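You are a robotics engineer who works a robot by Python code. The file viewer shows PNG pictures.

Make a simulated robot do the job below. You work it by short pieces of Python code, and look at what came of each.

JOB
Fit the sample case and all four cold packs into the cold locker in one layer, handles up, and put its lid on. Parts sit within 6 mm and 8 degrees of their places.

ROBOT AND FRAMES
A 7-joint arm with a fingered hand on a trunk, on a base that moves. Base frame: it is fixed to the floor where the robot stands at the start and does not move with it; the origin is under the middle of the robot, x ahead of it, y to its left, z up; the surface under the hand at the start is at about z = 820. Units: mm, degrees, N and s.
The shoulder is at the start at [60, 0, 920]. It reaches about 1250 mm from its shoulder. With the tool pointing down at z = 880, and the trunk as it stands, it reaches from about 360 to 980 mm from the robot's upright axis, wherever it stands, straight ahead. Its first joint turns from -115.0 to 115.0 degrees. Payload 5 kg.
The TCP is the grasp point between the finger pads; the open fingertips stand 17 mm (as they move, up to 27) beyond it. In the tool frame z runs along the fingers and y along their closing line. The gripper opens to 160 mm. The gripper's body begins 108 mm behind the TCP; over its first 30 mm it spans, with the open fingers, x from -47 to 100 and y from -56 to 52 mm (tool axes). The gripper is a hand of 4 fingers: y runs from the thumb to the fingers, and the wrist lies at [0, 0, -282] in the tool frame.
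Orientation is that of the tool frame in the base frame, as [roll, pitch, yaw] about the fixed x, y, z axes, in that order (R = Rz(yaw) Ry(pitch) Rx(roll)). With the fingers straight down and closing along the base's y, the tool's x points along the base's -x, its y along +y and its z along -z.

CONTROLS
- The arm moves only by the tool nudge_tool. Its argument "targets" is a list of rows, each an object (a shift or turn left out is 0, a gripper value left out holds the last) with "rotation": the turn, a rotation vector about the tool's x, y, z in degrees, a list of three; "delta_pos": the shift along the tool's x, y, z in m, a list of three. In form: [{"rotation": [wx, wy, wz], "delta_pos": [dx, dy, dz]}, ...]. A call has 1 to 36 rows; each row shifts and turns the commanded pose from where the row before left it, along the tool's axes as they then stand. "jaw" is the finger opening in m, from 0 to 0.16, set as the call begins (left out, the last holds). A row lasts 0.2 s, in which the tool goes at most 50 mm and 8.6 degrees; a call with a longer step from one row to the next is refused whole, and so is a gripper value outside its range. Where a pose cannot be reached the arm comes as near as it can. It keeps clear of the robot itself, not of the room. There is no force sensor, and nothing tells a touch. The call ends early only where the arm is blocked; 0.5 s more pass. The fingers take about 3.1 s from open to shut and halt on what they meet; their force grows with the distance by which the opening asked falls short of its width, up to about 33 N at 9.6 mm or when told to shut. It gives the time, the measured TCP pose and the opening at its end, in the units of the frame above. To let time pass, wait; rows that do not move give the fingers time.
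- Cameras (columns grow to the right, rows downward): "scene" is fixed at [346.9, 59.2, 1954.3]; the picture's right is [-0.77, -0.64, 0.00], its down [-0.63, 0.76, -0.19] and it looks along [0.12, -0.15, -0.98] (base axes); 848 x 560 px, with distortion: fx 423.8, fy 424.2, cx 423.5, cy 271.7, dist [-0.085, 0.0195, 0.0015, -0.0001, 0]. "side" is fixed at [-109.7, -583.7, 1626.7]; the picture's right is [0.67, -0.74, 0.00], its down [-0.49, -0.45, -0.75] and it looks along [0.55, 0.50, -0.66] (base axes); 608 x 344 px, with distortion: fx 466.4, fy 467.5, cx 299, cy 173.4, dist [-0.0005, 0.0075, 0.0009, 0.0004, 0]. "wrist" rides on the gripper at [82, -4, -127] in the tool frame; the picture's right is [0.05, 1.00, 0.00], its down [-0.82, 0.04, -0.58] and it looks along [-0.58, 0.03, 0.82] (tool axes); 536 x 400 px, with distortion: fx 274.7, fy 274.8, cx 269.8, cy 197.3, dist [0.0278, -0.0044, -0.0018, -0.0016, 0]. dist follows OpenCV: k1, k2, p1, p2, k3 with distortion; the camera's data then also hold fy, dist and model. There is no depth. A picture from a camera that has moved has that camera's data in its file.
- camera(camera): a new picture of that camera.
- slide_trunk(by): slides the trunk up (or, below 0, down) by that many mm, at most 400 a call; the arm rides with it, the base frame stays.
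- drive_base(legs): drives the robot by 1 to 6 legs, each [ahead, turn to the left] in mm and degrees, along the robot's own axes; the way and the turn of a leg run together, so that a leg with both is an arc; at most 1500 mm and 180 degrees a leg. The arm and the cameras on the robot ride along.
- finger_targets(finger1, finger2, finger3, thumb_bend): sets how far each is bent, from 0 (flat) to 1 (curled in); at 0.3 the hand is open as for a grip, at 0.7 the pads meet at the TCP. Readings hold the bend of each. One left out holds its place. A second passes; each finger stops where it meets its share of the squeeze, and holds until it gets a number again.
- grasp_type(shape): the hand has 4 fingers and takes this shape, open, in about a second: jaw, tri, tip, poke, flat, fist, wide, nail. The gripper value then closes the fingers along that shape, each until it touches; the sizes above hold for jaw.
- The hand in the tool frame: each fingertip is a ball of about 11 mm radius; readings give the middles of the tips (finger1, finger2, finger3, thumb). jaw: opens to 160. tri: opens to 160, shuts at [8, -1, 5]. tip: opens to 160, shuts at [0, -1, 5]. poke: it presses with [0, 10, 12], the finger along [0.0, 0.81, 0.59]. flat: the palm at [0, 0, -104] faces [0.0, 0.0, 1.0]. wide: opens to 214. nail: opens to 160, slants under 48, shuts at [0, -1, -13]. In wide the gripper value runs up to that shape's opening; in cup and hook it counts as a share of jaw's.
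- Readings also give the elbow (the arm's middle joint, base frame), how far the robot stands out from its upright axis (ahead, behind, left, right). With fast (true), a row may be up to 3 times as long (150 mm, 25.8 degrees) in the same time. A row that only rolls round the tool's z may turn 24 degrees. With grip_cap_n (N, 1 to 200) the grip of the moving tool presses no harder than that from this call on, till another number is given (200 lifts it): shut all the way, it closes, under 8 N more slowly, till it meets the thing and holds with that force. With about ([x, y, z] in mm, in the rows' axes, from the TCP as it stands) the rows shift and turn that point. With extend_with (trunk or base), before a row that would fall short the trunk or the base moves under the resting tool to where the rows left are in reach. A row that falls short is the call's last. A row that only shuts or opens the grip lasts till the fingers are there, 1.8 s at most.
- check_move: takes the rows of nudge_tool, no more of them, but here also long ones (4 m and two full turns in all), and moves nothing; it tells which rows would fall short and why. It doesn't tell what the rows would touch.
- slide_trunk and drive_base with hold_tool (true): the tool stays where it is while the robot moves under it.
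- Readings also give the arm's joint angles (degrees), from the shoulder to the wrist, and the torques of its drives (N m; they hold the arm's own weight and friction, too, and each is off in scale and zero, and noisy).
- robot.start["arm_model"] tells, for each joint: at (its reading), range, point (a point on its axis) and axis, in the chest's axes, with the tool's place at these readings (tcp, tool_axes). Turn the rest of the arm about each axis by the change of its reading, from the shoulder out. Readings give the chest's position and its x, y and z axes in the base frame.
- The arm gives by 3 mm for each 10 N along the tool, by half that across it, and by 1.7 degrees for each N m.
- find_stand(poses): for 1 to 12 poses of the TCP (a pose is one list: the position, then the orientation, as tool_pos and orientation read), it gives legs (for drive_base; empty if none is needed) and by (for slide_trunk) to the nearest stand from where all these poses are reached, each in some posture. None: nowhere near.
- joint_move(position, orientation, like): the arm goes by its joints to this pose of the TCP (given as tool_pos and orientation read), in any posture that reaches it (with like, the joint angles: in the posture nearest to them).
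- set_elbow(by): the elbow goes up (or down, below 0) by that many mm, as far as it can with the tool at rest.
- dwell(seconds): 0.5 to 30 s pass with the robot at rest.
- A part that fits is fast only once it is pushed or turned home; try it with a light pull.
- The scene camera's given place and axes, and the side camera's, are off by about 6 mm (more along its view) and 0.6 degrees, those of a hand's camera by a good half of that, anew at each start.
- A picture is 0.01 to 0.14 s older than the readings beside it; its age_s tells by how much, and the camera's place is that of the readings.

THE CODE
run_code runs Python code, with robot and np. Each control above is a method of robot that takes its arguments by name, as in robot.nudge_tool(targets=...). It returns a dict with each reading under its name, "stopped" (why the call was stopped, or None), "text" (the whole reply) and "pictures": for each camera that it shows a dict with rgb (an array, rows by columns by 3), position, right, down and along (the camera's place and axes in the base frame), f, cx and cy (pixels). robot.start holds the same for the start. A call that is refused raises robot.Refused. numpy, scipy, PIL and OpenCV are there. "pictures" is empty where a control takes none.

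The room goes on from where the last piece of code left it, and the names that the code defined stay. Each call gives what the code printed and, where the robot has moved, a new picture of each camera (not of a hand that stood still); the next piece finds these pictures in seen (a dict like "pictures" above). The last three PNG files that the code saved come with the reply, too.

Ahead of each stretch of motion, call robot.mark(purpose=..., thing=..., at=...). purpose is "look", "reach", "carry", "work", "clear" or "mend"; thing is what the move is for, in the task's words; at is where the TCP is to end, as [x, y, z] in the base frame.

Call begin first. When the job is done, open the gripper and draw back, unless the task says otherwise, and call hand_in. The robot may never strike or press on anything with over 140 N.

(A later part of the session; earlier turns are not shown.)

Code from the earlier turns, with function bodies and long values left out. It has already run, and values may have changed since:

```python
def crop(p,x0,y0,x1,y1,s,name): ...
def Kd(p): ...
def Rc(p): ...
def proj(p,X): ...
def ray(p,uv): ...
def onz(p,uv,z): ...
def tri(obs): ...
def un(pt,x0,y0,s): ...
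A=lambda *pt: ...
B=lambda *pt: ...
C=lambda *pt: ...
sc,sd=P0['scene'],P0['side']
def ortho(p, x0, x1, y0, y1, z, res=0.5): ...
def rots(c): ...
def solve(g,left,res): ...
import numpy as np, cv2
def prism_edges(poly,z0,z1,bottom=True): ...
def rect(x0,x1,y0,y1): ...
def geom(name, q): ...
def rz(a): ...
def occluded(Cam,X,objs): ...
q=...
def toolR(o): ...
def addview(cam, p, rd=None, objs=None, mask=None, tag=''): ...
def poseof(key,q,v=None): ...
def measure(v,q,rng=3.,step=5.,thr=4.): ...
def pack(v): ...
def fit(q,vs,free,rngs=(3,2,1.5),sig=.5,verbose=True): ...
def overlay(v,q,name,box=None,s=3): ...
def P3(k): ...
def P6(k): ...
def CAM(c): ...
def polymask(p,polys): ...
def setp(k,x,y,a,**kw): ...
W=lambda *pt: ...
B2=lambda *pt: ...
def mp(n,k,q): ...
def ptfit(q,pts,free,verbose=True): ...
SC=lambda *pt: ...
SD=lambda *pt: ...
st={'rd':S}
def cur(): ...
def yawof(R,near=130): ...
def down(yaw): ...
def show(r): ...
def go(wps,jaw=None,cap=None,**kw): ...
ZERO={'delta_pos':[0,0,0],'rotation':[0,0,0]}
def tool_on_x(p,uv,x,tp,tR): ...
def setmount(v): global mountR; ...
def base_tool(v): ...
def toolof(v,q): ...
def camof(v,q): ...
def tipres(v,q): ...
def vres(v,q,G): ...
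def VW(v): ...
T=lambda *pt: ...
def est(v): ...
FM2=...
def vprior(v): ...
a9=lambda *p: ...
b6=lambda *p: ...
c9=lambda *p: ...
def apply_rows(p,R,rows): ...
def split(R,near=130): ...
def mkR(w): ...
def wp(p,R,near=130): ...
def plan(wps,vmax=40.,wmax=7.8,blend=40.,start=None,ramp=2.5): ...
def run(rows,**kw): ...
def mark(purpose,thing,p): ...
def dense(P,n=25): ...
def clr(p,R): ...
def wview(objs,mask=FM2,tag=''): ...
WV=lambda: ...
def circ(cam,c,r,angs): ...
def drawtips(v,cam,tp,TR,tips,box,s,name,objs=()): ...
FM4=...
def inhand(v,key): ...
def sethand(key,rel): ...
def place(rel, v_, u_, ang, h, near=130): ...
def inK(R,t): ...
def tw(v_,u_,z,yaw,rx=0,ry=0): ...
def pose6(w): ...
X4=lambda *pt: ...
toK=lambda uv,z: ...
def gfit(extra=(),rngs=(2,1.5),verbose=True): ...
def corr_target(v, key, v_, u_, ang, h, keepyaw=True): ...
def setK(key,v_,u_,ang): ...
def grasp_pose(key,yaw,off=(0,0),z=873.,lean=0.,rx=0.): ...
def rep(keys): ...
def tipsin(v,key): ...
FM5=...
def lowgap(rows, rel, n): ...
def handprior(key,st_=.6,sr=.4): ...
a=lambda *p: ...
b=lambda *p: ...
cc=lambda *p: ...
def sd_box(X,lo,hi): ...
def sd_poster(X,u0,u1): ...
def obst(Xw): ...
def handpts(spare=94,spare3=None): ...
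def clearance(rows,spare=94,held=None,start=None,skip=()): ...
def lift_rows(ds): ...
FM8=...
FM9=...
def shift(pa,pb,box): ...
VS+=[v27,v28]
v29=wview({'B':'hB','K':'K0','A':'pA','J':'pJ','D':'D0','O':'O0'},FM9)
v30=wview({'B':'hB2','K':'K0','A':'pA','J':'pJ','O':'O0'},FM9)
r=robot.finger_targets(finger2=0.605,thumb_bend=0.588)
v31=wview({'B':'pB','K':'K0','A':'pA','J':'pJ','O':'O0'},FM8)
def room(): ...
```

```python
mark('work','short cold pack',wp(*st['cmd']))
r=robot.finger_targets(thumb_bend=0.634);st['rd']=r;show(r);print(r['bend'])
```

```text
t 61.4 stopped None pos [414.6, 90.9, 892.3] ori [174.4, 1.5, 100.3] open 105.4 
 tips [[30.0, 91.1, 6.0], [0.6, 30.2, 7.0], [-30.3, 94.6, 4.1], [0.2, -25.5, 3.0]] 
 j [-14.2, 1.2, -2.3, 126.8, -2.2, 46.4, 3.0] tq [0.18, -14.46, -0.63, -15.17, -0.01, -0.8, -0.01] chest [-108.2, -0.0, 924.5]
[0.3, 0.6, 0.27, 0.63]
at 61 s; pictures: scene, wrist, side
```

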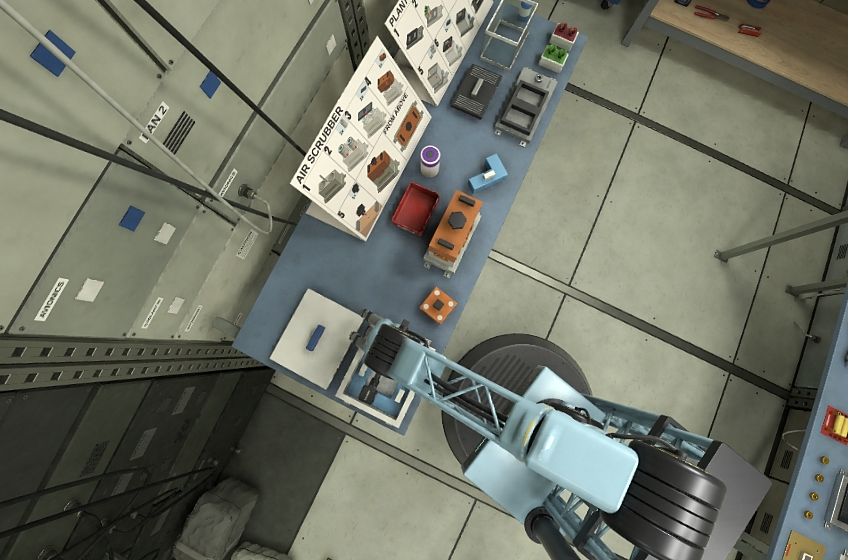

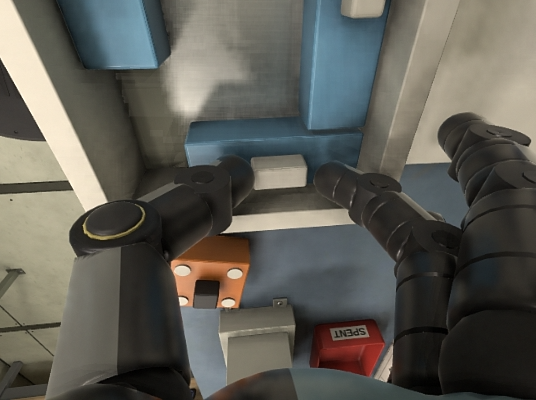

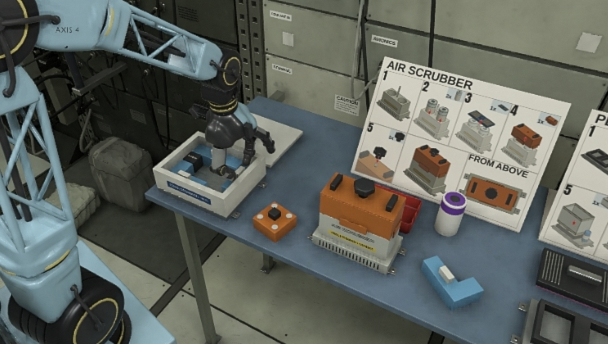

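```python
VS=[v for v in VS if v['id']!=v31['id']]
v32=wview({'B':'pB','K':'K0','A':'pA','J':'pJ','O':'O0'},FM5);v32['use']=('b',)
setK('pB',19.3,-72.6,0);fit(q,[v32],VW(v32)+P3('pB'),rngs=(3,2,1.5));room();VS.append(v32)
RK,tK=poseof('K0',q)
c=wp(*st['cmd'])
g=grasp_pose('L0',q['L0_a'],off=(-6,0));hv=g.copy();hv[2]=903
pre=lift_rows([6,12]);s0=apply_rows(*st['cmd'],pre)[-1]
wps=[np.r_[c[:2],945,c[3],c[4:]*.5],np.r_[445,-70,1045,90,0,0],np.r_[490,-330,1055,72,0,0],np.r_[g[0],g[1]+4,985,g[3],0,0],hv]
rows=pre+plan(wps,blend=[20,70,60,35],vmax=44,start=s0);cl=clearance(rows,spare=124);print(len(rows),cl)
s1=apply_rows(*st['cmd'],rows)[-1];print(clearance(plan([g],start=s1),spare=124,start=s1))
ck=robot.check_move(targets=rows)['text'];print(ck)
if ck.startswith('every') and cl['scrub'][0]>12:
    mark('reach','second L-shaped cold pack',g);r=run(rows,jaw=0.040)
```

```text
views [(32, 'wrist', 598, 0.2)]
pB_x=415.66(0.1), pB_y=88.51(0.1), pB_a=14.13(0.1)
A [54.35 19.07 90.41] [[71.9, -51.7], [70.9, 90.0], [36.8, 89.8], [37.8, -51.9]]
J [-55.19  35.8  -90.05] [[-72.2, 88.7], [-72.3, -17.1], [-38.2, -17.1], [-38.1, 54.6], [-2.2, 54.6], [-2.2, 88.7]]
B [ 19.12 -72.83   0.5 ] [[-33.7, -90.4], [72.2, -89.4], [71.9, -55.3], [-34.0, -56.2]]
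walls 72.54168635562071 90.53071443837054 sensor 0.8356075918407022 35.5932509704523 54.83946230973446
19 {'scrub': (23, 10), 'locker': (6, 0), 'module': (56, 18)}
{'scrub': (31, 1), 'can': (56, 1), 'module': (44, 1)}
every row is in reach
fingertips at the last pose, as now bent (base frame): [[594.0, -443.0, 898.0], [526.0, -444.0, 896.0], [571.0, -498.0, 900.0], [476.0, -420.0, 900.0]]
t 65.7 stopped None pos [499.6, -430.1, 906.6] ori [-180.0, -0.2, 64.7] open 41.1 
 tips [[29.5, 124.3, -14.9], [-0.1, 30.8, 5.6], [-30.7, 124.6, -15.0], [0.2, -32.9, 4.3]] 
 j [19.7, 28.6, -26.1, 89.3, 13.6, 65.2, -23.2] tq [-1.17, -29.93, -4.41, -14.83, -0.09, -0.18, 0.08] chest [-108.1, -0.2, 924.1]
 cmd [ 501.39 -430.89  903.     64.93   -0.      0.  ] err [-1.79  0.79  3.6 ] [ 0.18 -0.09 -0.23]
at 66 s; pictures: scene, wrist, side
```

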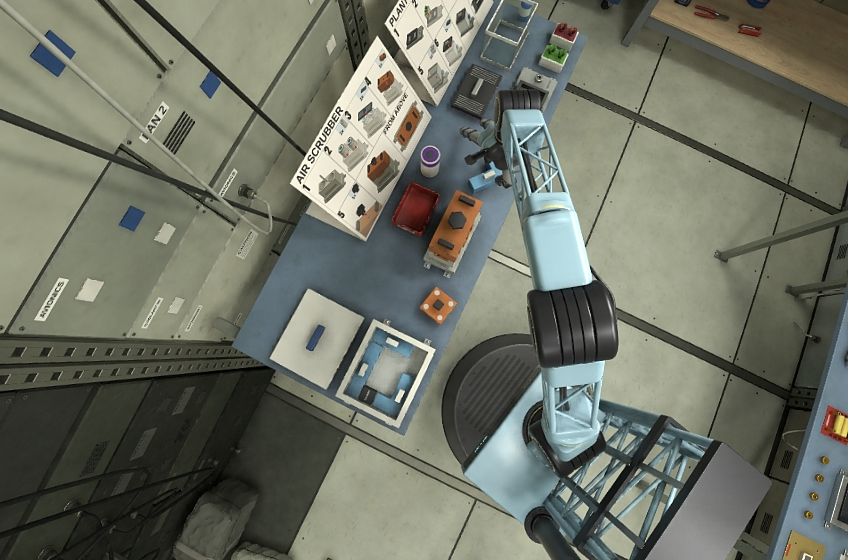

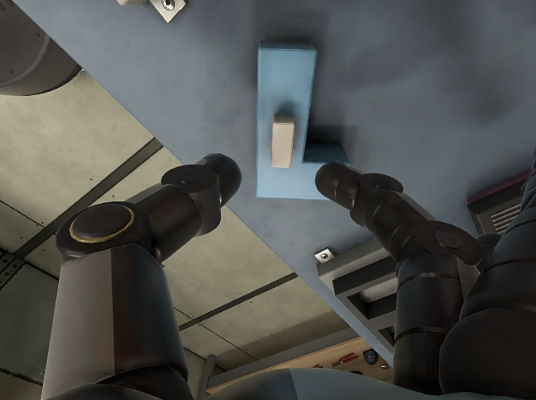

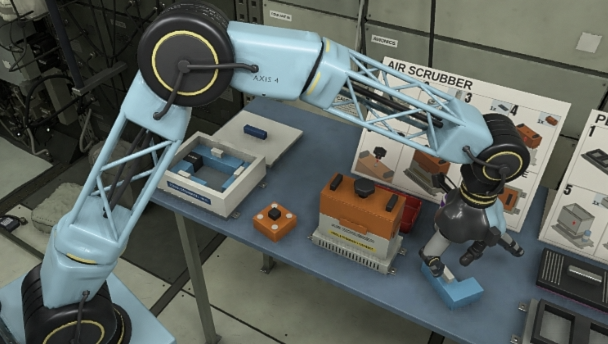

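```python
v33=wview({'L':'L0'},FM2)
fit(q,[v33],VW(v33),rngs=(3,2));VS.append(v33);gfit(verbose=False)
rep(P3('L0')+['zt','H']);print(tipsin(v33,'L0'),est(v33)[0],v33['tp'],v33['tp_cam'])
overlay(v33,q,'a.png',(200,20,380,220),5)
g=grasp_pose('L0',q['L0_a']+0.2,off=(-6,0),z=870.8);bias=est(v33)[0]-st['cmd'][0];g[:2]-=bias[:2]*0.7;print(g,bias)
if np.abs(bias[:2]).max()<4:
    mark('reach','second L-shaped cold pack',g)
    r=go([np.r_[g[:2],893,g[3:]],g],vmax=11,blend=4,jaw=0.028)
```

```text
views [(33, 'wrist', 100, 0.26)]

{'L0_x': 503.32, 'L0_y': -425.03, 'L0_a': 64.98, 'zt': 820.89, 'H': 32.02}
[[ -5.94 -28.2   80.21]
 [ -5.22  35.49  81.53]] [ 498.58 -429.05  906.71] [ 499.6 -430.1  906.6] [ 499.08 -428.23  906.33]
[ 503.66 -432.18  870.8    65.18    0.      0.  ] [-2.81  1.84  3.71]
5 rows
t 67.1 stopped None pos [502.2, -430.7, 870.1] ori [179.9, -0.1, 64.7] open 28.4 
 tips [[30.1, 125.1, -15.3], [0.7, 23.2, 6.2], [-30.7, 124.6, -15.0], [-0.2, -26.4, 4.5]] 
 j [20.3, 30.5, -25.4, 91.1, 14.5, 61.6, -24.0] tq [-0.97, -30.55, -4.58, -14.3, 0.05, -0.18, 0.05] chest [-108.1, -0.1, 924.1]
 cmd [ 503.66 -432.18  870.8    65.18    0.     -0.  ] err [-1.46  1.48 -0.7 ] [ 0.05 -0.13 -0.48]
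at 67 s; pictures: scene, wrist, side, a.png
```

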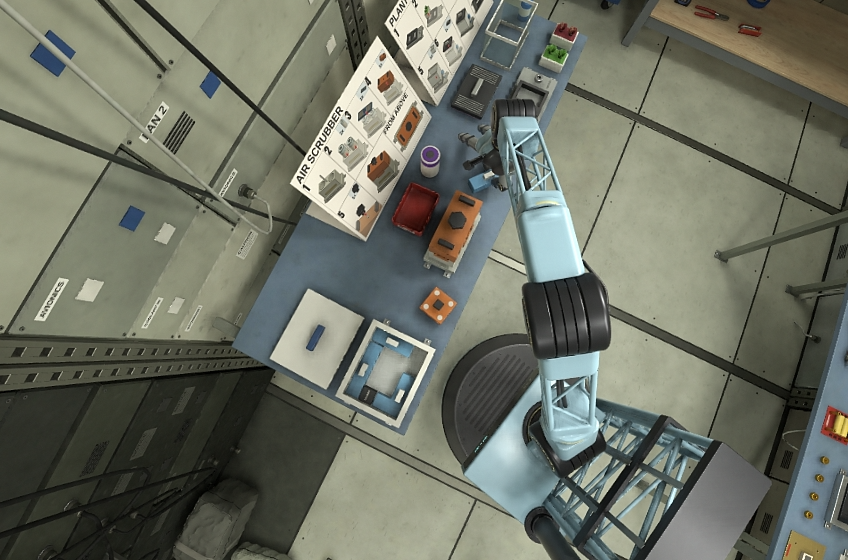

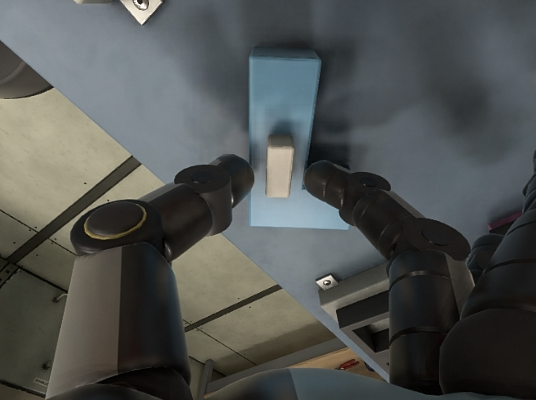

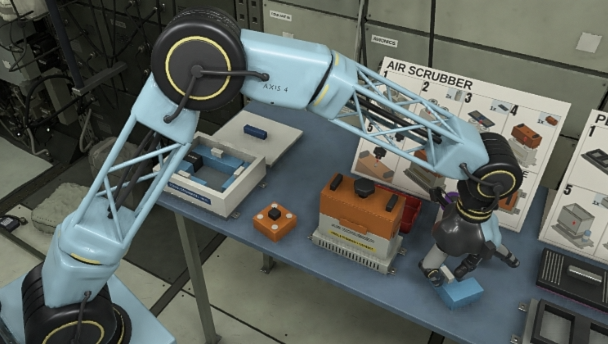

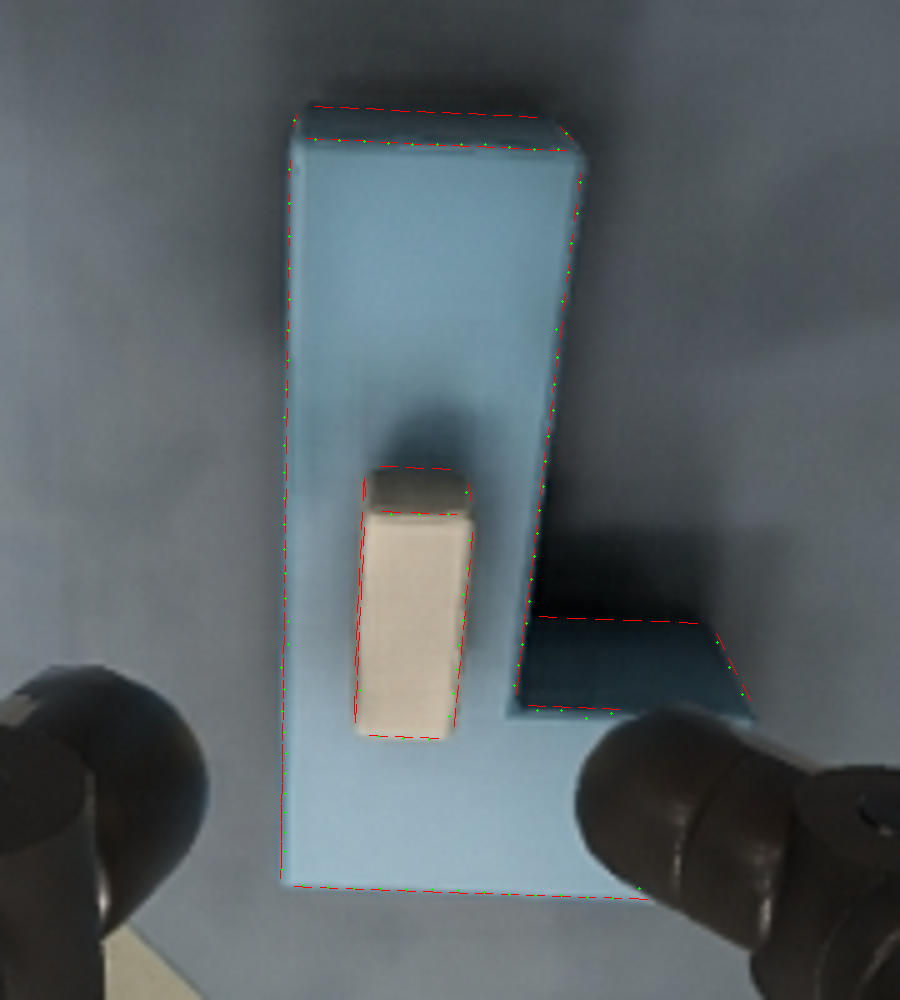

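```python
v34=wview({'L':'L0'},FM4);fit(q,[v34],VW(v34),rngs=(3,2));print(tipsin(v34,'L0'),est(v34)[0],v34['tp_cam']);VS.append(v34)
dz=872.9-est(v34)[0][2];print(dz)
r=run(lift_rows([dz])+[ZERO,ZERO,ZERO],jaw=0.003,grip_cap_n=30);print(r['bend'])
```

```text
views [(34, 'wrist', 97, 0.23)]

[[ -5.73 -23.38  43.39]
 [ -6.3   26.22  45.05]] [ 500.82 -430.79  870.46] [ 500.67 -430.39  869.78]
2.4369176250093005
t 68.5 stopped None pos [501.8, -433.2, 871.0] ori [179.9, -0.1, 64.7] open 12.3 
 tips [[30.2, 119.2, -10.3], [0.6, 15.3, 6.2], [-29.6, 117.5, -8.8], [-0.1, -18.8, 3.8]] 
 j [20.3, 30.4, -25.4, 90.9, 14.4, 61.8, -23.9] tq [-0.97, -31.38, -4.71, -15.17, -0.02, -0.11, 0.05] chest [-108.0, -0.2, 924.0]
 cmd [ 503.66 -432.18  873.24   65.18    0.     -0.  ] err [-1.86 -1.02 -2.24] [ 0.05 -0.13 -0.48]
[0.06, 0.68, 0.08, 0.67]
at 69 s; pictures: scene, wrist, side
```

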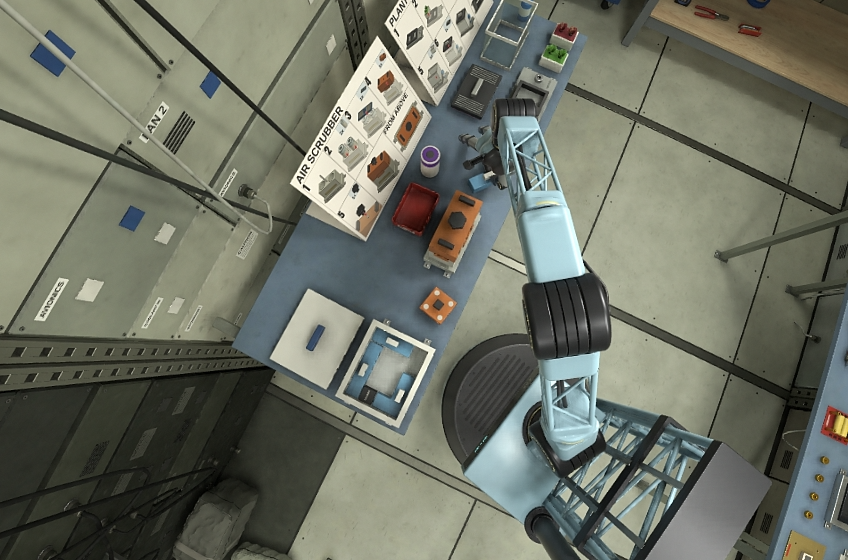

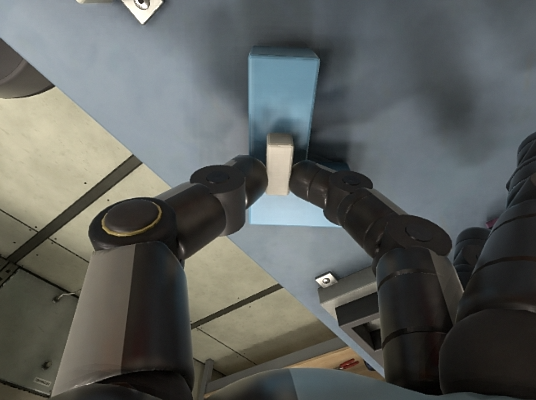

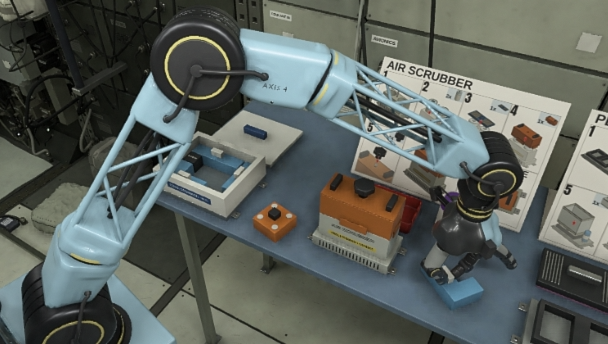

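```python
FM10=[[(0,400),(65,260),(85,225),(100,200),(155,193),(185,175),(192,162),(232,152),(255,152),(271,172),(268,198),(248,228),(190,265),(212,400)],[(286,180),(298,156),(325,158),(375,172),(455,215),(480,215),(510,140),(536,125),(536,400),(370,400),(370,265),(320,212)],[(180,400),(260,362),(400,375),(400,400)]]
v35=wview({'L':'L1'},FM10)
for k in 'xya': q['L1_'+k]=q['L0_'+k]
fit(q,[v35],VW(v35)+P3('L1'),rngs=(3,2,1.5));print(tipsin(v35,'L1'),est(v35)[0])
relL=inhand(v35,'L1');sethand('hL',relL);rep(P6('hL'))
c=wp(*st['cmd'])
mark('carry','second L-shaped cold pack',place(relL,-18,-36,0,0))
r=go([np.r_[c[:2],905,c[3:]]],vmax=11);print(r['bend'])
```

```text
views [(35, 'wrist', 81, 0.16)]
L1_x=503.73(0.6), L1_y=-426.42(0.6), L1_a=65.26(0.2)
[[ -5.93 -15.76  45.42]
 [ -6.26  18.34  47.76]] [ 501.48 -432.38  872.48]
{'hL_x': 6.36, 'hL_y': 0.61, 'hL_a': 0.62, 'hL_z': -51.59, 'hL_rx': 0.1, 'hL_ry': -0.01}
5 rows
t 70.0 stopped None pos [500.4, -432.0, 904.7] ori [179.9, -0.1, 64.7] open 10.6 
 tips [[29.5, 105.4, -1.9], [0.7, 14.4, 5.9], [-31.1, 106.4, -1.8], [0.5, -16.6, 2.6]] 
 j [20.2, 29.0, -25.7, 89.0, 13.6, 65.0, -23.3] tq [-1.03, -30.17, -4.84, -15.58, 0.01, -0.15, 0.06] chest [-108.0, -0.2, 924.1]
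 cmd [ 503.66 -432.18  905.     65.18    0.     -0.  ] err [-3.26  0.18 -0.3 ] [ 0.05 -0.13 -0.48]
[0.18, 0.68, 0.18, 0.67]
at 70 s; pictures: scene, wrist, side
```

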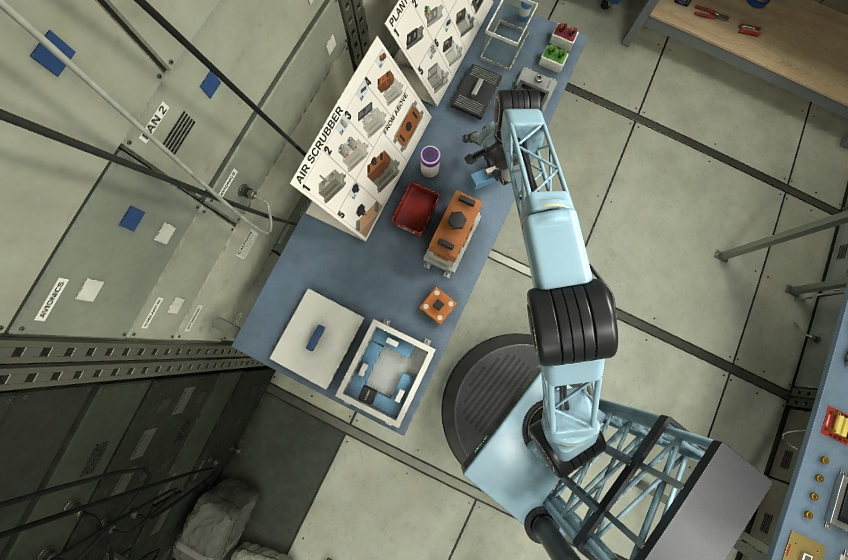

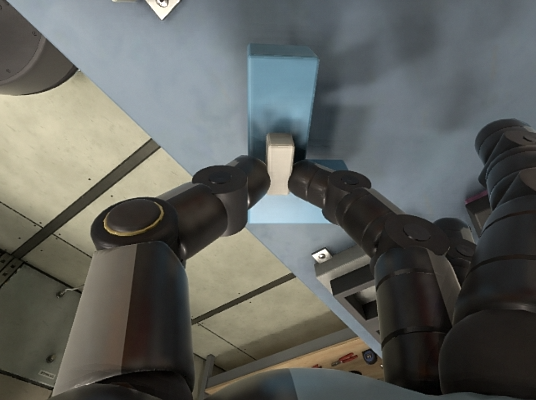

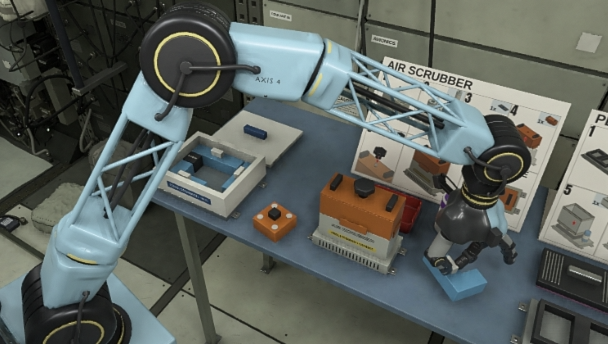

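```python
v36=wview({'L':'hL'},FM10);handprior('hL',.7,2.)
fit(q,[v36],P6('hL'),rngs=(4,2,1.5));print(tipsin(v36,'hL'))
relL=inhand(v36,'hL')
h=place(relL,-16.5,-34.5,0,72,near=30);print(h)
c=wp(*st['cmd'])
wps=[np.r_[c[0],c[1]+2,1030,c[3]-3,0,0],np.r_[478,-310,1092,52,0,0],np.r_[430,-110,1088,32,h[4:]*.5],np.r_[h[0]+6,h[1]-25,1010,h[3]+3,h[4:]],h]
rows=plan(wps,blend=[45,60,70,35],vmax=38,ramp=3);cl=clearance(rows,held=('L',relL));print(len(rows),cl)
ck=robot.check_move(targets=rows)['text'];print(ck)
if ck.startswith('every') and cl['held scrub'][0]>15 and cl['held locker'][0]>7 and cl['scrub'][0]>12:
    r=run(rows)
```

```text
views [(36, 'wrist', 91, 0.12)]
hL_x=7.80(0.1), hL_y=3.24(0.2), hL_a=-0.09(0.2), hL_z=-51.20(0.2), hL_rx=3.51(0.3), hL_ry=-1.89(0.1)
[[ -5.56 -14.84  46.51]
 [ -5.73  16.3   47.91]]
[366.09 115.73 958.54  13.74  -3.5   -1.9 ]
22 {'scrub': (55, 0), 'can': (56, 0), 'locker': (53, 21), 'held scrub': (26, 7), 'held locker': (14, 21)}
every row is in reach
fingertips at the last pose, as now bent (base frame): [[421.0, 21.0, 967.0], [370.0, 103.0, 954.0], [362.0, 7.0, 968.0], [363.0, 133.0, 955.0]]
t 74.9 stopped None pos [367.8, 115.4, 959.2] ori [176.4, 1.7, 13.5] open 9.9 
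 tips [[30.5, 94.5, 3.7], [0.7, 14.4, 5.9], [-29.8, 95.5, 4.6], [0.2, -16.6, 3.1]] 
 j [-17.4, -3.1, 0.4, 122.1, -3.9, 63.0, 96.2] tq [-0.59, -13.62, -0.69, -15.99, -0.26, 0.07, 0.01] chest [-108.2, 0.1, 924.1]
 cmd [366.09 115.73 958.54  13.74  -3.5   -1.9 ] err [ 1.71 -0.33  0.66] [-0.05 -0.21 -0.18]
at 75 s; pictures: scene, wrist, side
```

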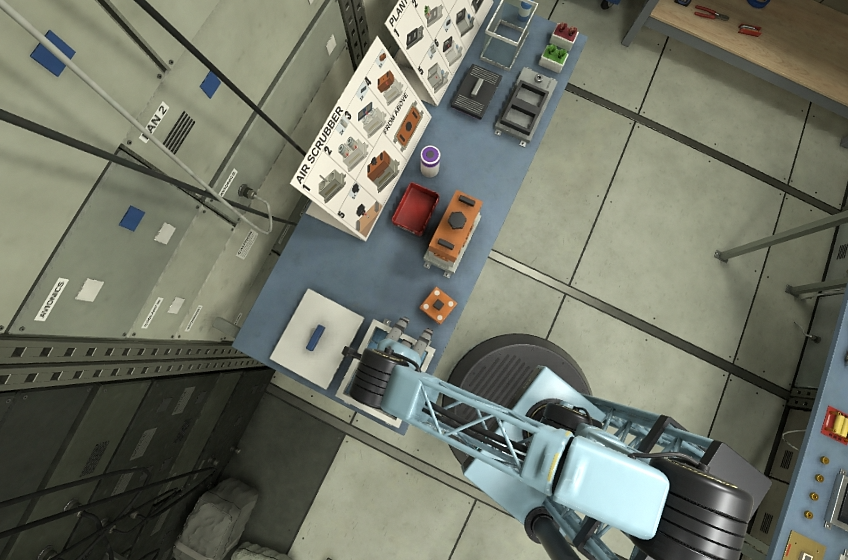

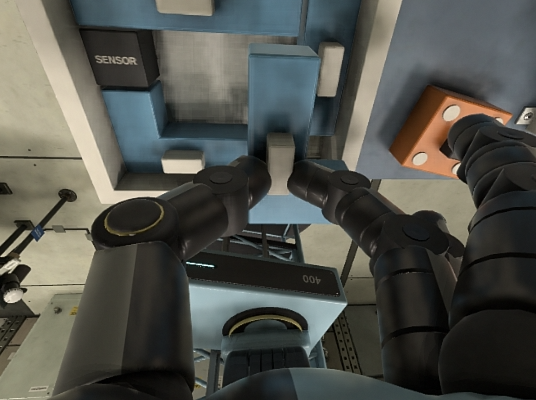

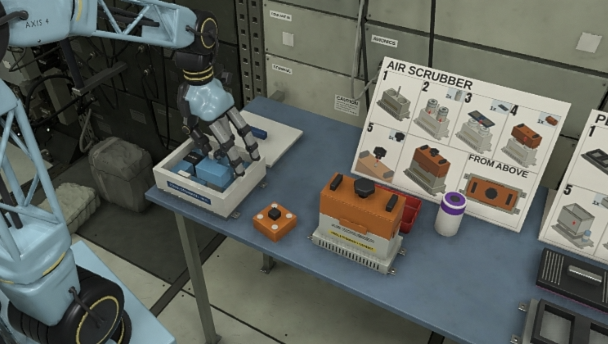

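```python
FM11=[[(0,400),(65,260),(85,225),(100,200),(155,193),(185,175),(192,162),(232,152),(255,152),(273,172),(270,198),(250,228),(190,265),(212,400)],[(284,180),(298,156),(325,158),(375,172),(455,210),(440,135),(455,110),(536,110),(536,400),(370,400),(370,265),(320,212)],[(180,400),(260,362),(400,375),(400,400)]]
v37=wview({'L':'hL','K':'K0','A':'pA','J':'pJ','B':'pB','O':'O0'},FM11)
v38=addview('side',seen['side'],st['rd'],{'L':'hL','K':'K0','A':'pA','J':'pJ','B':'pB','O':'O0'},polymask(sd,[[(180,70),(240,70),(265,160),(250,180),(232,178),(222,160),(212,160),(200,158),(185,135)]]));v38['link']=v37
handprior('hL',1.5,2.)
fit(q,[v37],VW(v37)+P6('hL'),rngs=(3,2))
VS+=[v37,v38];gfit(verbose=False)
print('L',inK(*poseof('hL',q,v37)),est(v37)[0]-st['cmd'][0]);rep(P6('hL'));room()
overlay(v37,q,'a.png',(50,0,400,240),4);overlay(v38,q,'b.png',(170,125,270,205),12)
```

```text
views [(37, 'wrist', 537, 0.26)]
hL_x=8.28(0.1), hL_y=3.10(0.3), hL_a=-0.25(0.3), hL_z=-49.95(0.2), hL_rx=3.69(0.4), hL_ry=-1.12(0.1)
L [-14.65 -34.34  72.34  -0.61   0.43   0.68] [ 1.07  0.45 -0.9 ]
{'hL_x': 8.35, 'hL_y': 3.26, 'hL_a': -0.46, 'hL_z': -50.05, 'hL_rx': 3.98, 'hL_ry': -1.1}
A [54.41 19.08 90.29] [[71.8, -51.7], [71.1, 90.0], [37.0, 89.8], [37.7, -51.8]]
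J [-55.32  35.82 -89.85] [[-72.5, 88.7], [-72.2, -17.1], [-38.1, -17.0], [-38.3, 54.7], [-2.5, 54.8], [-2.5, 88.9]]
B [ 19.16 -72.77   0.43] [[-33.6, -90.2], [72.2, -89.4], [71.9, -55.3], [-33.9, -56.1]]
walls 72.54447488824661 90.5242930365847 sensor 0.9608328549648526 35.792401620267825 54.86377622288514
at 75 s; pictures: a.png, b.png
```

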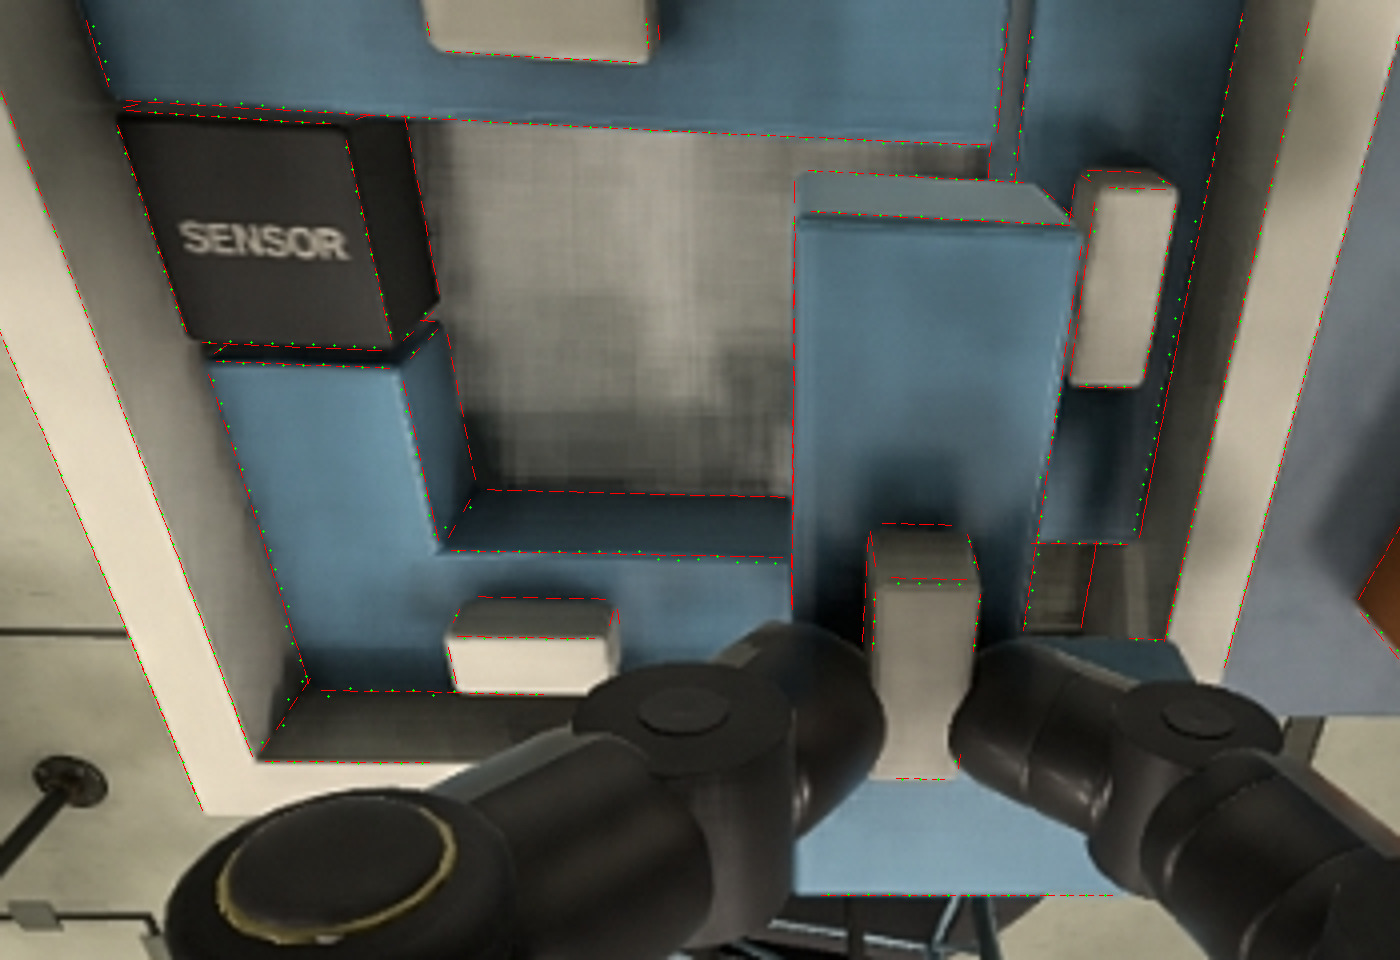

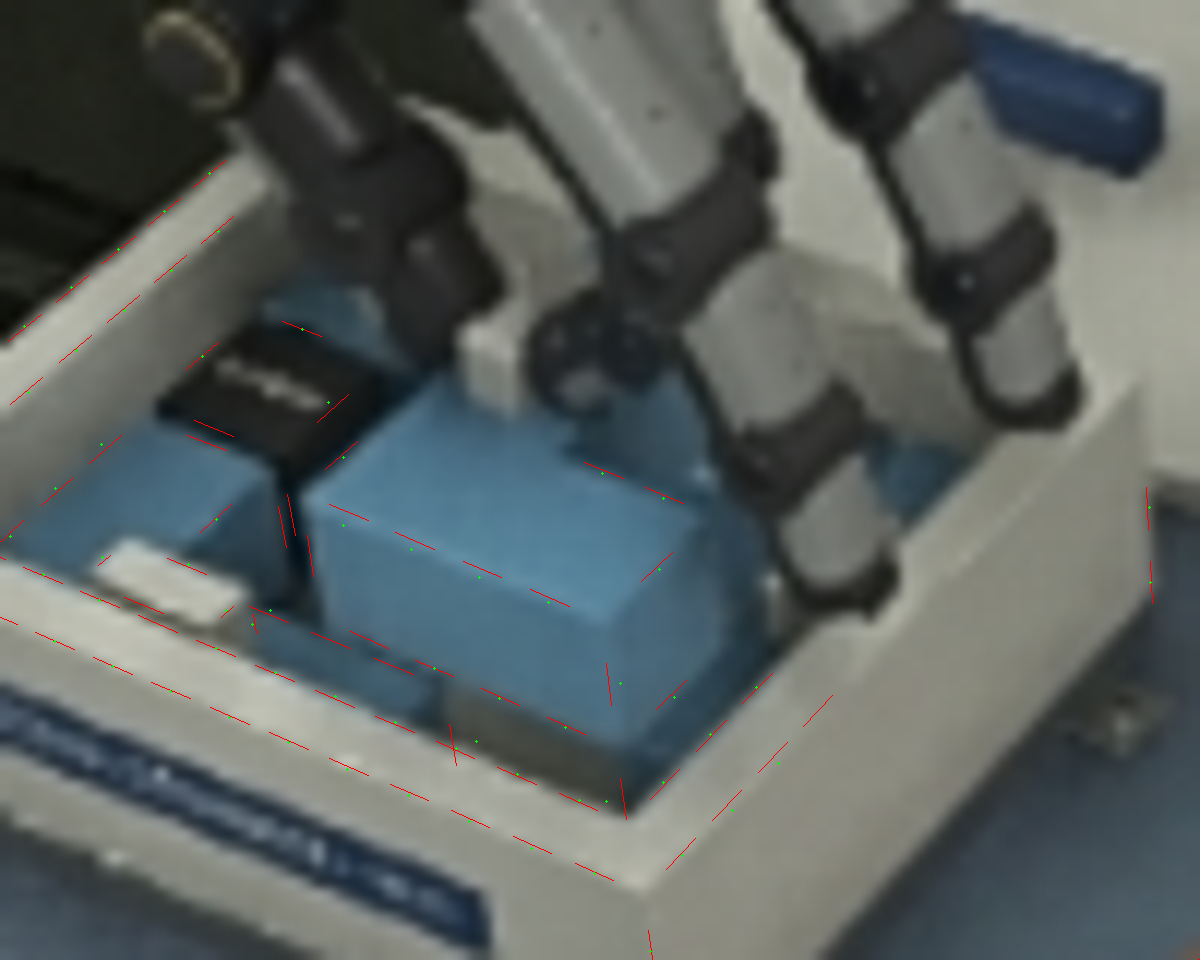

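```python
def corr_target(v,key,v_,u_,ang,h):
    rel=inhand(v,key);w=place(rel,v_,u_,ang,h,near=100);tp,TR=est(v);cp,cR=v['cmd']
    return wp(cp+(w[:3]-tp),mkR(w)@TR.T@cR)
t1=corr_target(v37,'hL',-17.0,-35.6,0,35.5);c=wp(*st['cmd']);print(c,t1)
r=go([np.r_[t1[:2],c[2]-6,t1[3:]],t1],vmax=10,wmax=2,blend=3)
```

```text
[366.09 115.73 958.54  13.74  -3.5   -1.9 ] [363.45 114.1  921.62  14.33  -3.94  -1.22]
6 rows
t 76.4 stopped None pos [365.3, 115.8, 921.7] ori [176.1, 1.0, 14.0] open 9.9 
 tips [[30.5, 94.5, 3.7], [0.7, 14.4, 5.9], [-29.8, 95.5, 4.6], [0.2, -16.6, 3.1]] 
 j [-17.3, -1.8, 0.6, 125.7, -4.4, 57.4, 96.4] tq [-0.84, -14.28, -0.08, -14.71, -0.34, -0.02, 0.08] chest [-108.1, -0.0, 924.1]
 cmd [363.45 114.1  921.62  14.33  -3.94  -1.22] err [1.85 1.7  0.08] [ 0.09 -0.2  -0.29]
at 76 s; pictures: scene, wrist, side
```

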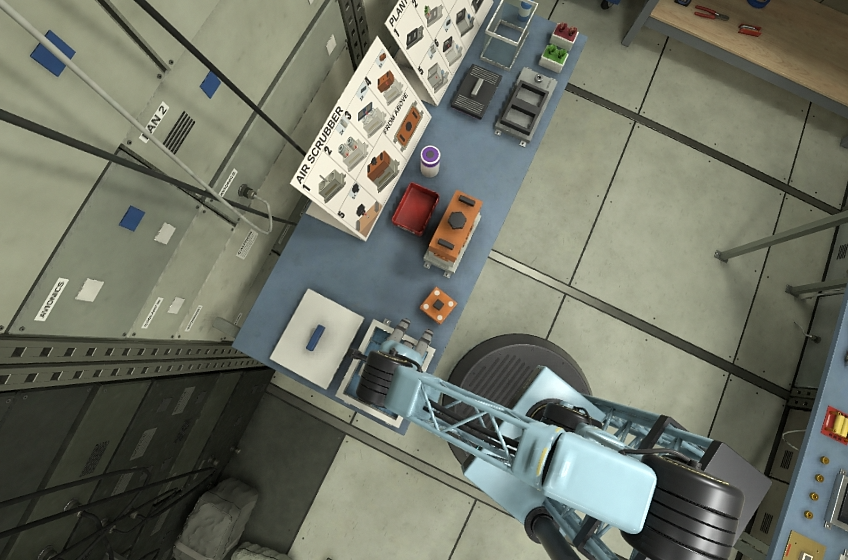

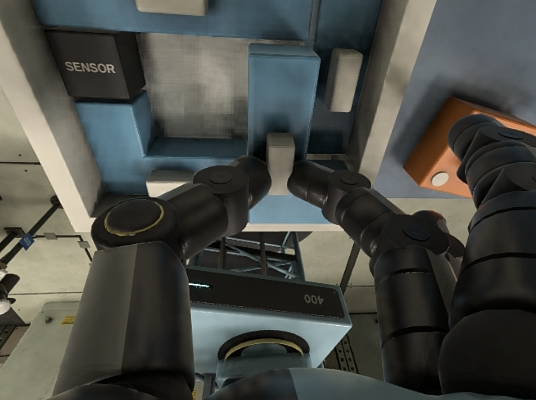

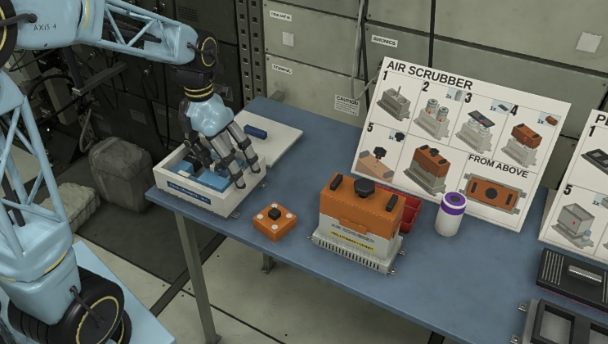

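```python
v39=wview({'L':'hL','K':'K0','A':'pA','J':'pJ','B':'pB'},FM11)
fit(q,[v39],VW(v39),rngs=(3,2));VS.append(v39);gfit(verbose=False)
print('L',inK(*poseof('hL',q,v39)),est(v39)[0]-st['cmd'][0]);rep(P6('hL'));room()
overlay(v39,q,'a.png',(130,10,400,240),5)
```

```text
views [(39, 'wrist', 546, 0.18)]

L [-16.71 -34.65  36.7   -0.03  -0.05  -0.02] [1.2  1.49 0.27]
{'hL_x': 8.32, 'hL_y': 3.16, 'hL_a': -0.39, 'hL_z': -50.08, 'hL_rx': 3.86, 'hL_ry': -1.14}
A [54.41 19.07 90.26] [[71.8, -51.7], [71.1, 90.0], [37.0, 89.9], [37.7, -51.9]]
J [-55.32  35.85 -89.84] [[-72.5, 88.7], [-72.2, -17.1], [-38.1, -17.0], [-38.3, 54.7], [-2.4, 54.8], [-2.5, 88.9]]
B [ 19.23 -72.75   0.34] [[-33.6, -90.1], [72.2, -89.5], [72.0, -55.4], [-33.8, -56.0]]
walls 72.54204805071338 90.5271130710078 sensor 1.0077148600760815 35.80652561271205 54.9102941103112
at 76 s; pictures: a.png
```

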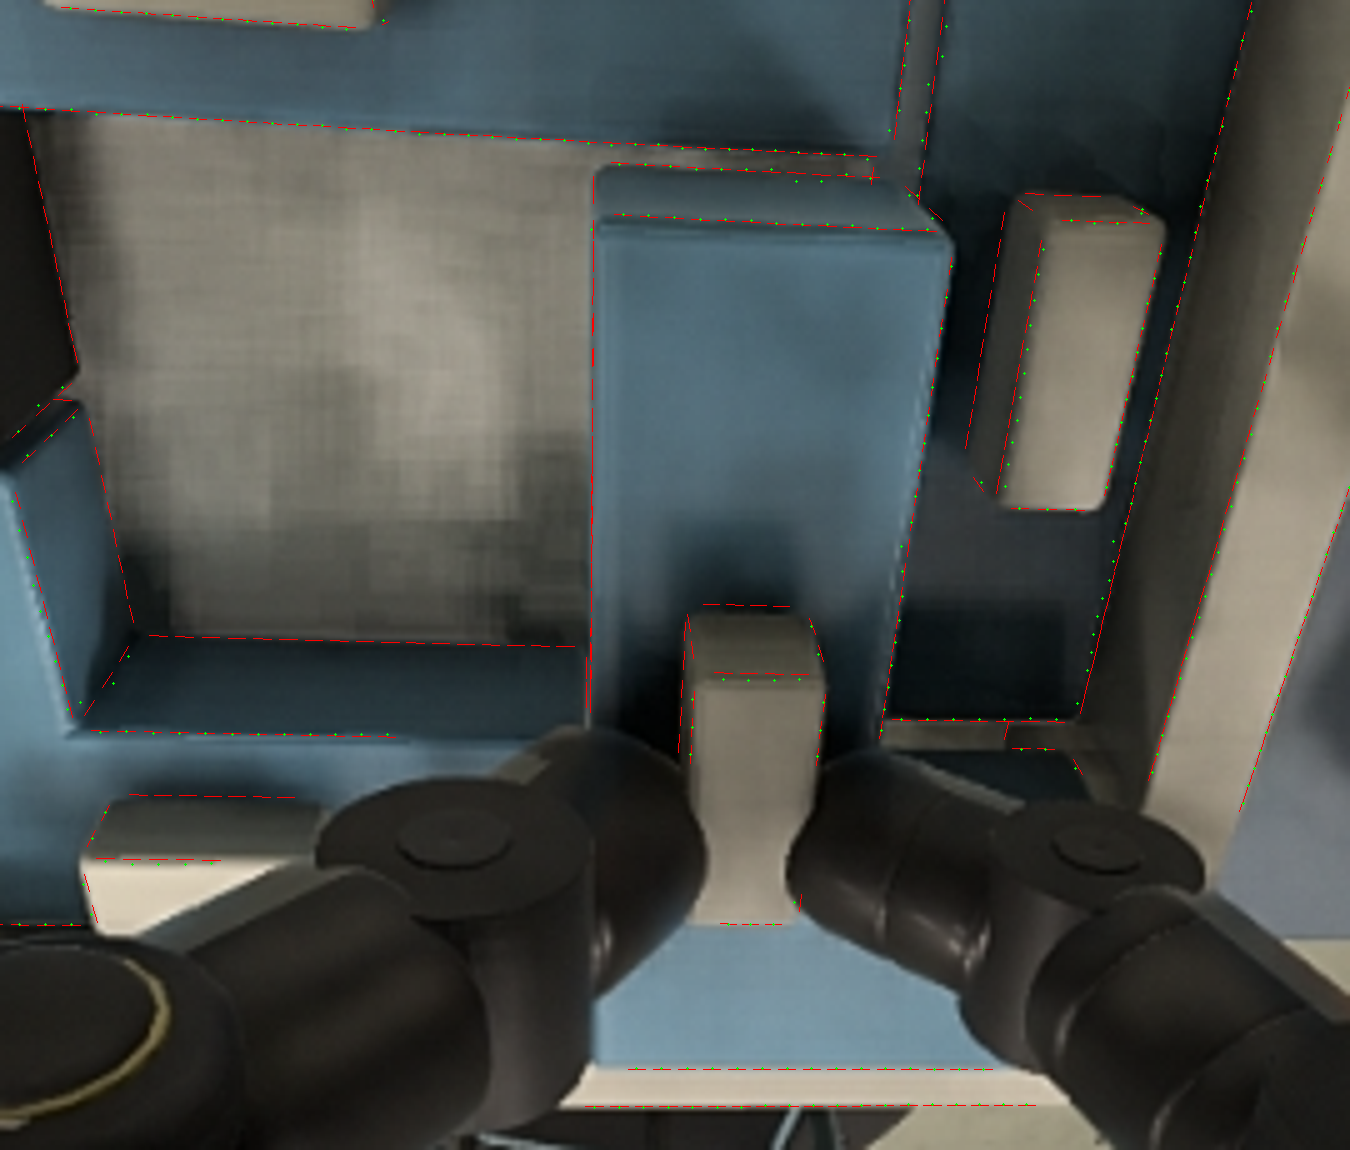

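```python
ta=corr_target(v39,'hL',-17.9,-36.4,0,35.5);tb=corr_target(v39,'hL',-18.0,-36.6,0,5);t2=corr_target(v39,'hL',-18.0,-37.9,0,-1.2);print(t2)
c=wp(*st['cmd'])
rows=plan([ta],vmax=6);s1=apply_rows(*st['cmd'],rows)[-1]
rows+=plan([tb,t2],vmax=7,blend=2,start=s1)
r=run(rows)
```

```text
[362.99 110.6  883.73  14.36  -3.89  -1.24]
t 78.6 stopped None pos [364.1, 114.2, 886.5] ori [176.4, 1.0, 14.0] open 9.8 
 tips [[30.5, 94.5, 3.7], [0.7, 14.4, 5.9], [-29.8, 95.5, 4.6], [0.7, -17.2, 2.8]] 
 j [-17.0, 0.5, 0.5, 128.4, -4.5, 52.4, 96.4] tq [0.68, -13.59, -1.87, -12.8, -0.89, 0.02, -0.09] chest [-108.2, 0.1, 924.1]
 cmd [362.99 110.6  883.73  14.36  -3.89  -1.24] err [1.11 3.6  2.77] [ 0.34 -0.16 -0.33]
at 79 s; pictures: scene, wrist, side
```

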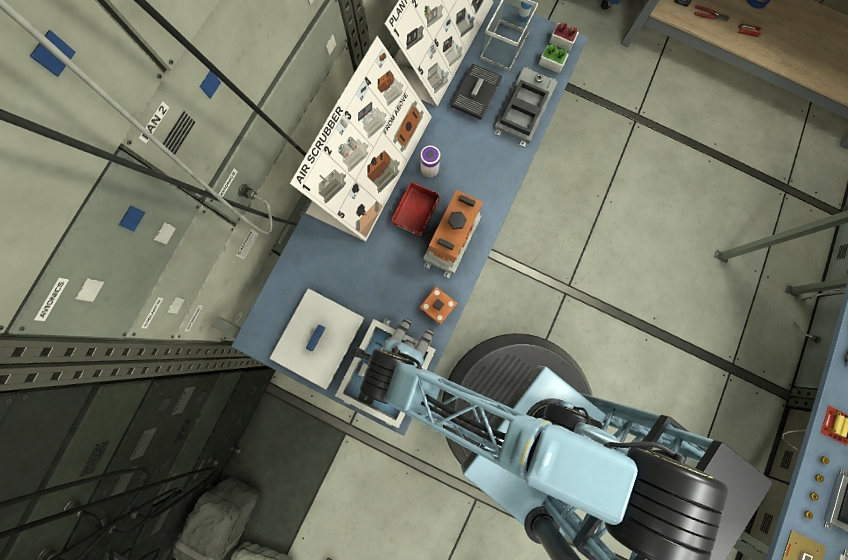

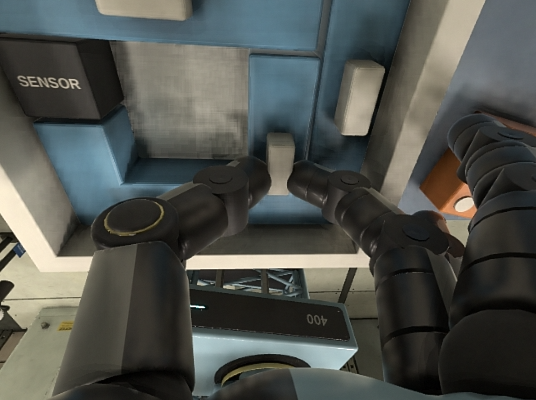

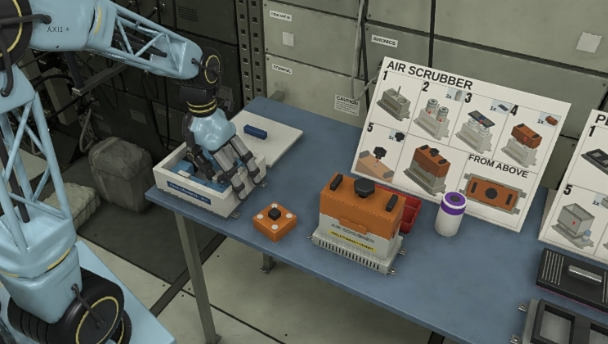

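```python
v40=wview({'L':'hL','K':'K0','A':'pA','J':'pJ','B':'pB'},FM11)
fit(q,[v40],VW(v40),rngs=(3,2));k=inK(*poseof('hL',q,v40));print('L',k,est(v40)[0]-st['cmd'][0])
if abs(k[2])<2.5:
    mark('clear','second L-shaped cold pack',wp(*st['cmd'])+np.array([0,0,60,0,0,0]))
    R=st['cmd'][1];d=R.T@(RK@np.array([0,0.8,1.0]))/1000
    r=run([{'delta_pos':[float(a) for a in d],'rotation':[0,0,0]},ZERO],jaw=0.023)
```

```text
views [(40, 'wrist', 598, 0.24)]

L [-17.13 -36.95   0.97  -0.01   0.12  -0.16] [1.71 2.48 2.41]
t 79.5 stopped None pos [364.7, 111.5, 884.9] ori [176.1, 1.1, 14.0] open 14.6 
 tips [[30.5, 94.5, 3.7], [-0.1, 15.8, 6.0], [-29.8, 94.6, 4.3], [0.1, -20.2, 3.6]] 
 j [-17.0, 0.5, 0.5, 128.4, -4.7, 52.4, 96.5] tq [-0.65, -13.41, -0.94, -12.98, -0.56, -0.05, 0.11] chest [-108.1, 0.1, 924.0]
 cmd [362.8  111.37 884.73  14.36  -3.89  -1.24] err [1.9  0.13 0.17] [ 0.02 -0.13 -0.32]
at 80 s; pictures: scene, wrist, side
```

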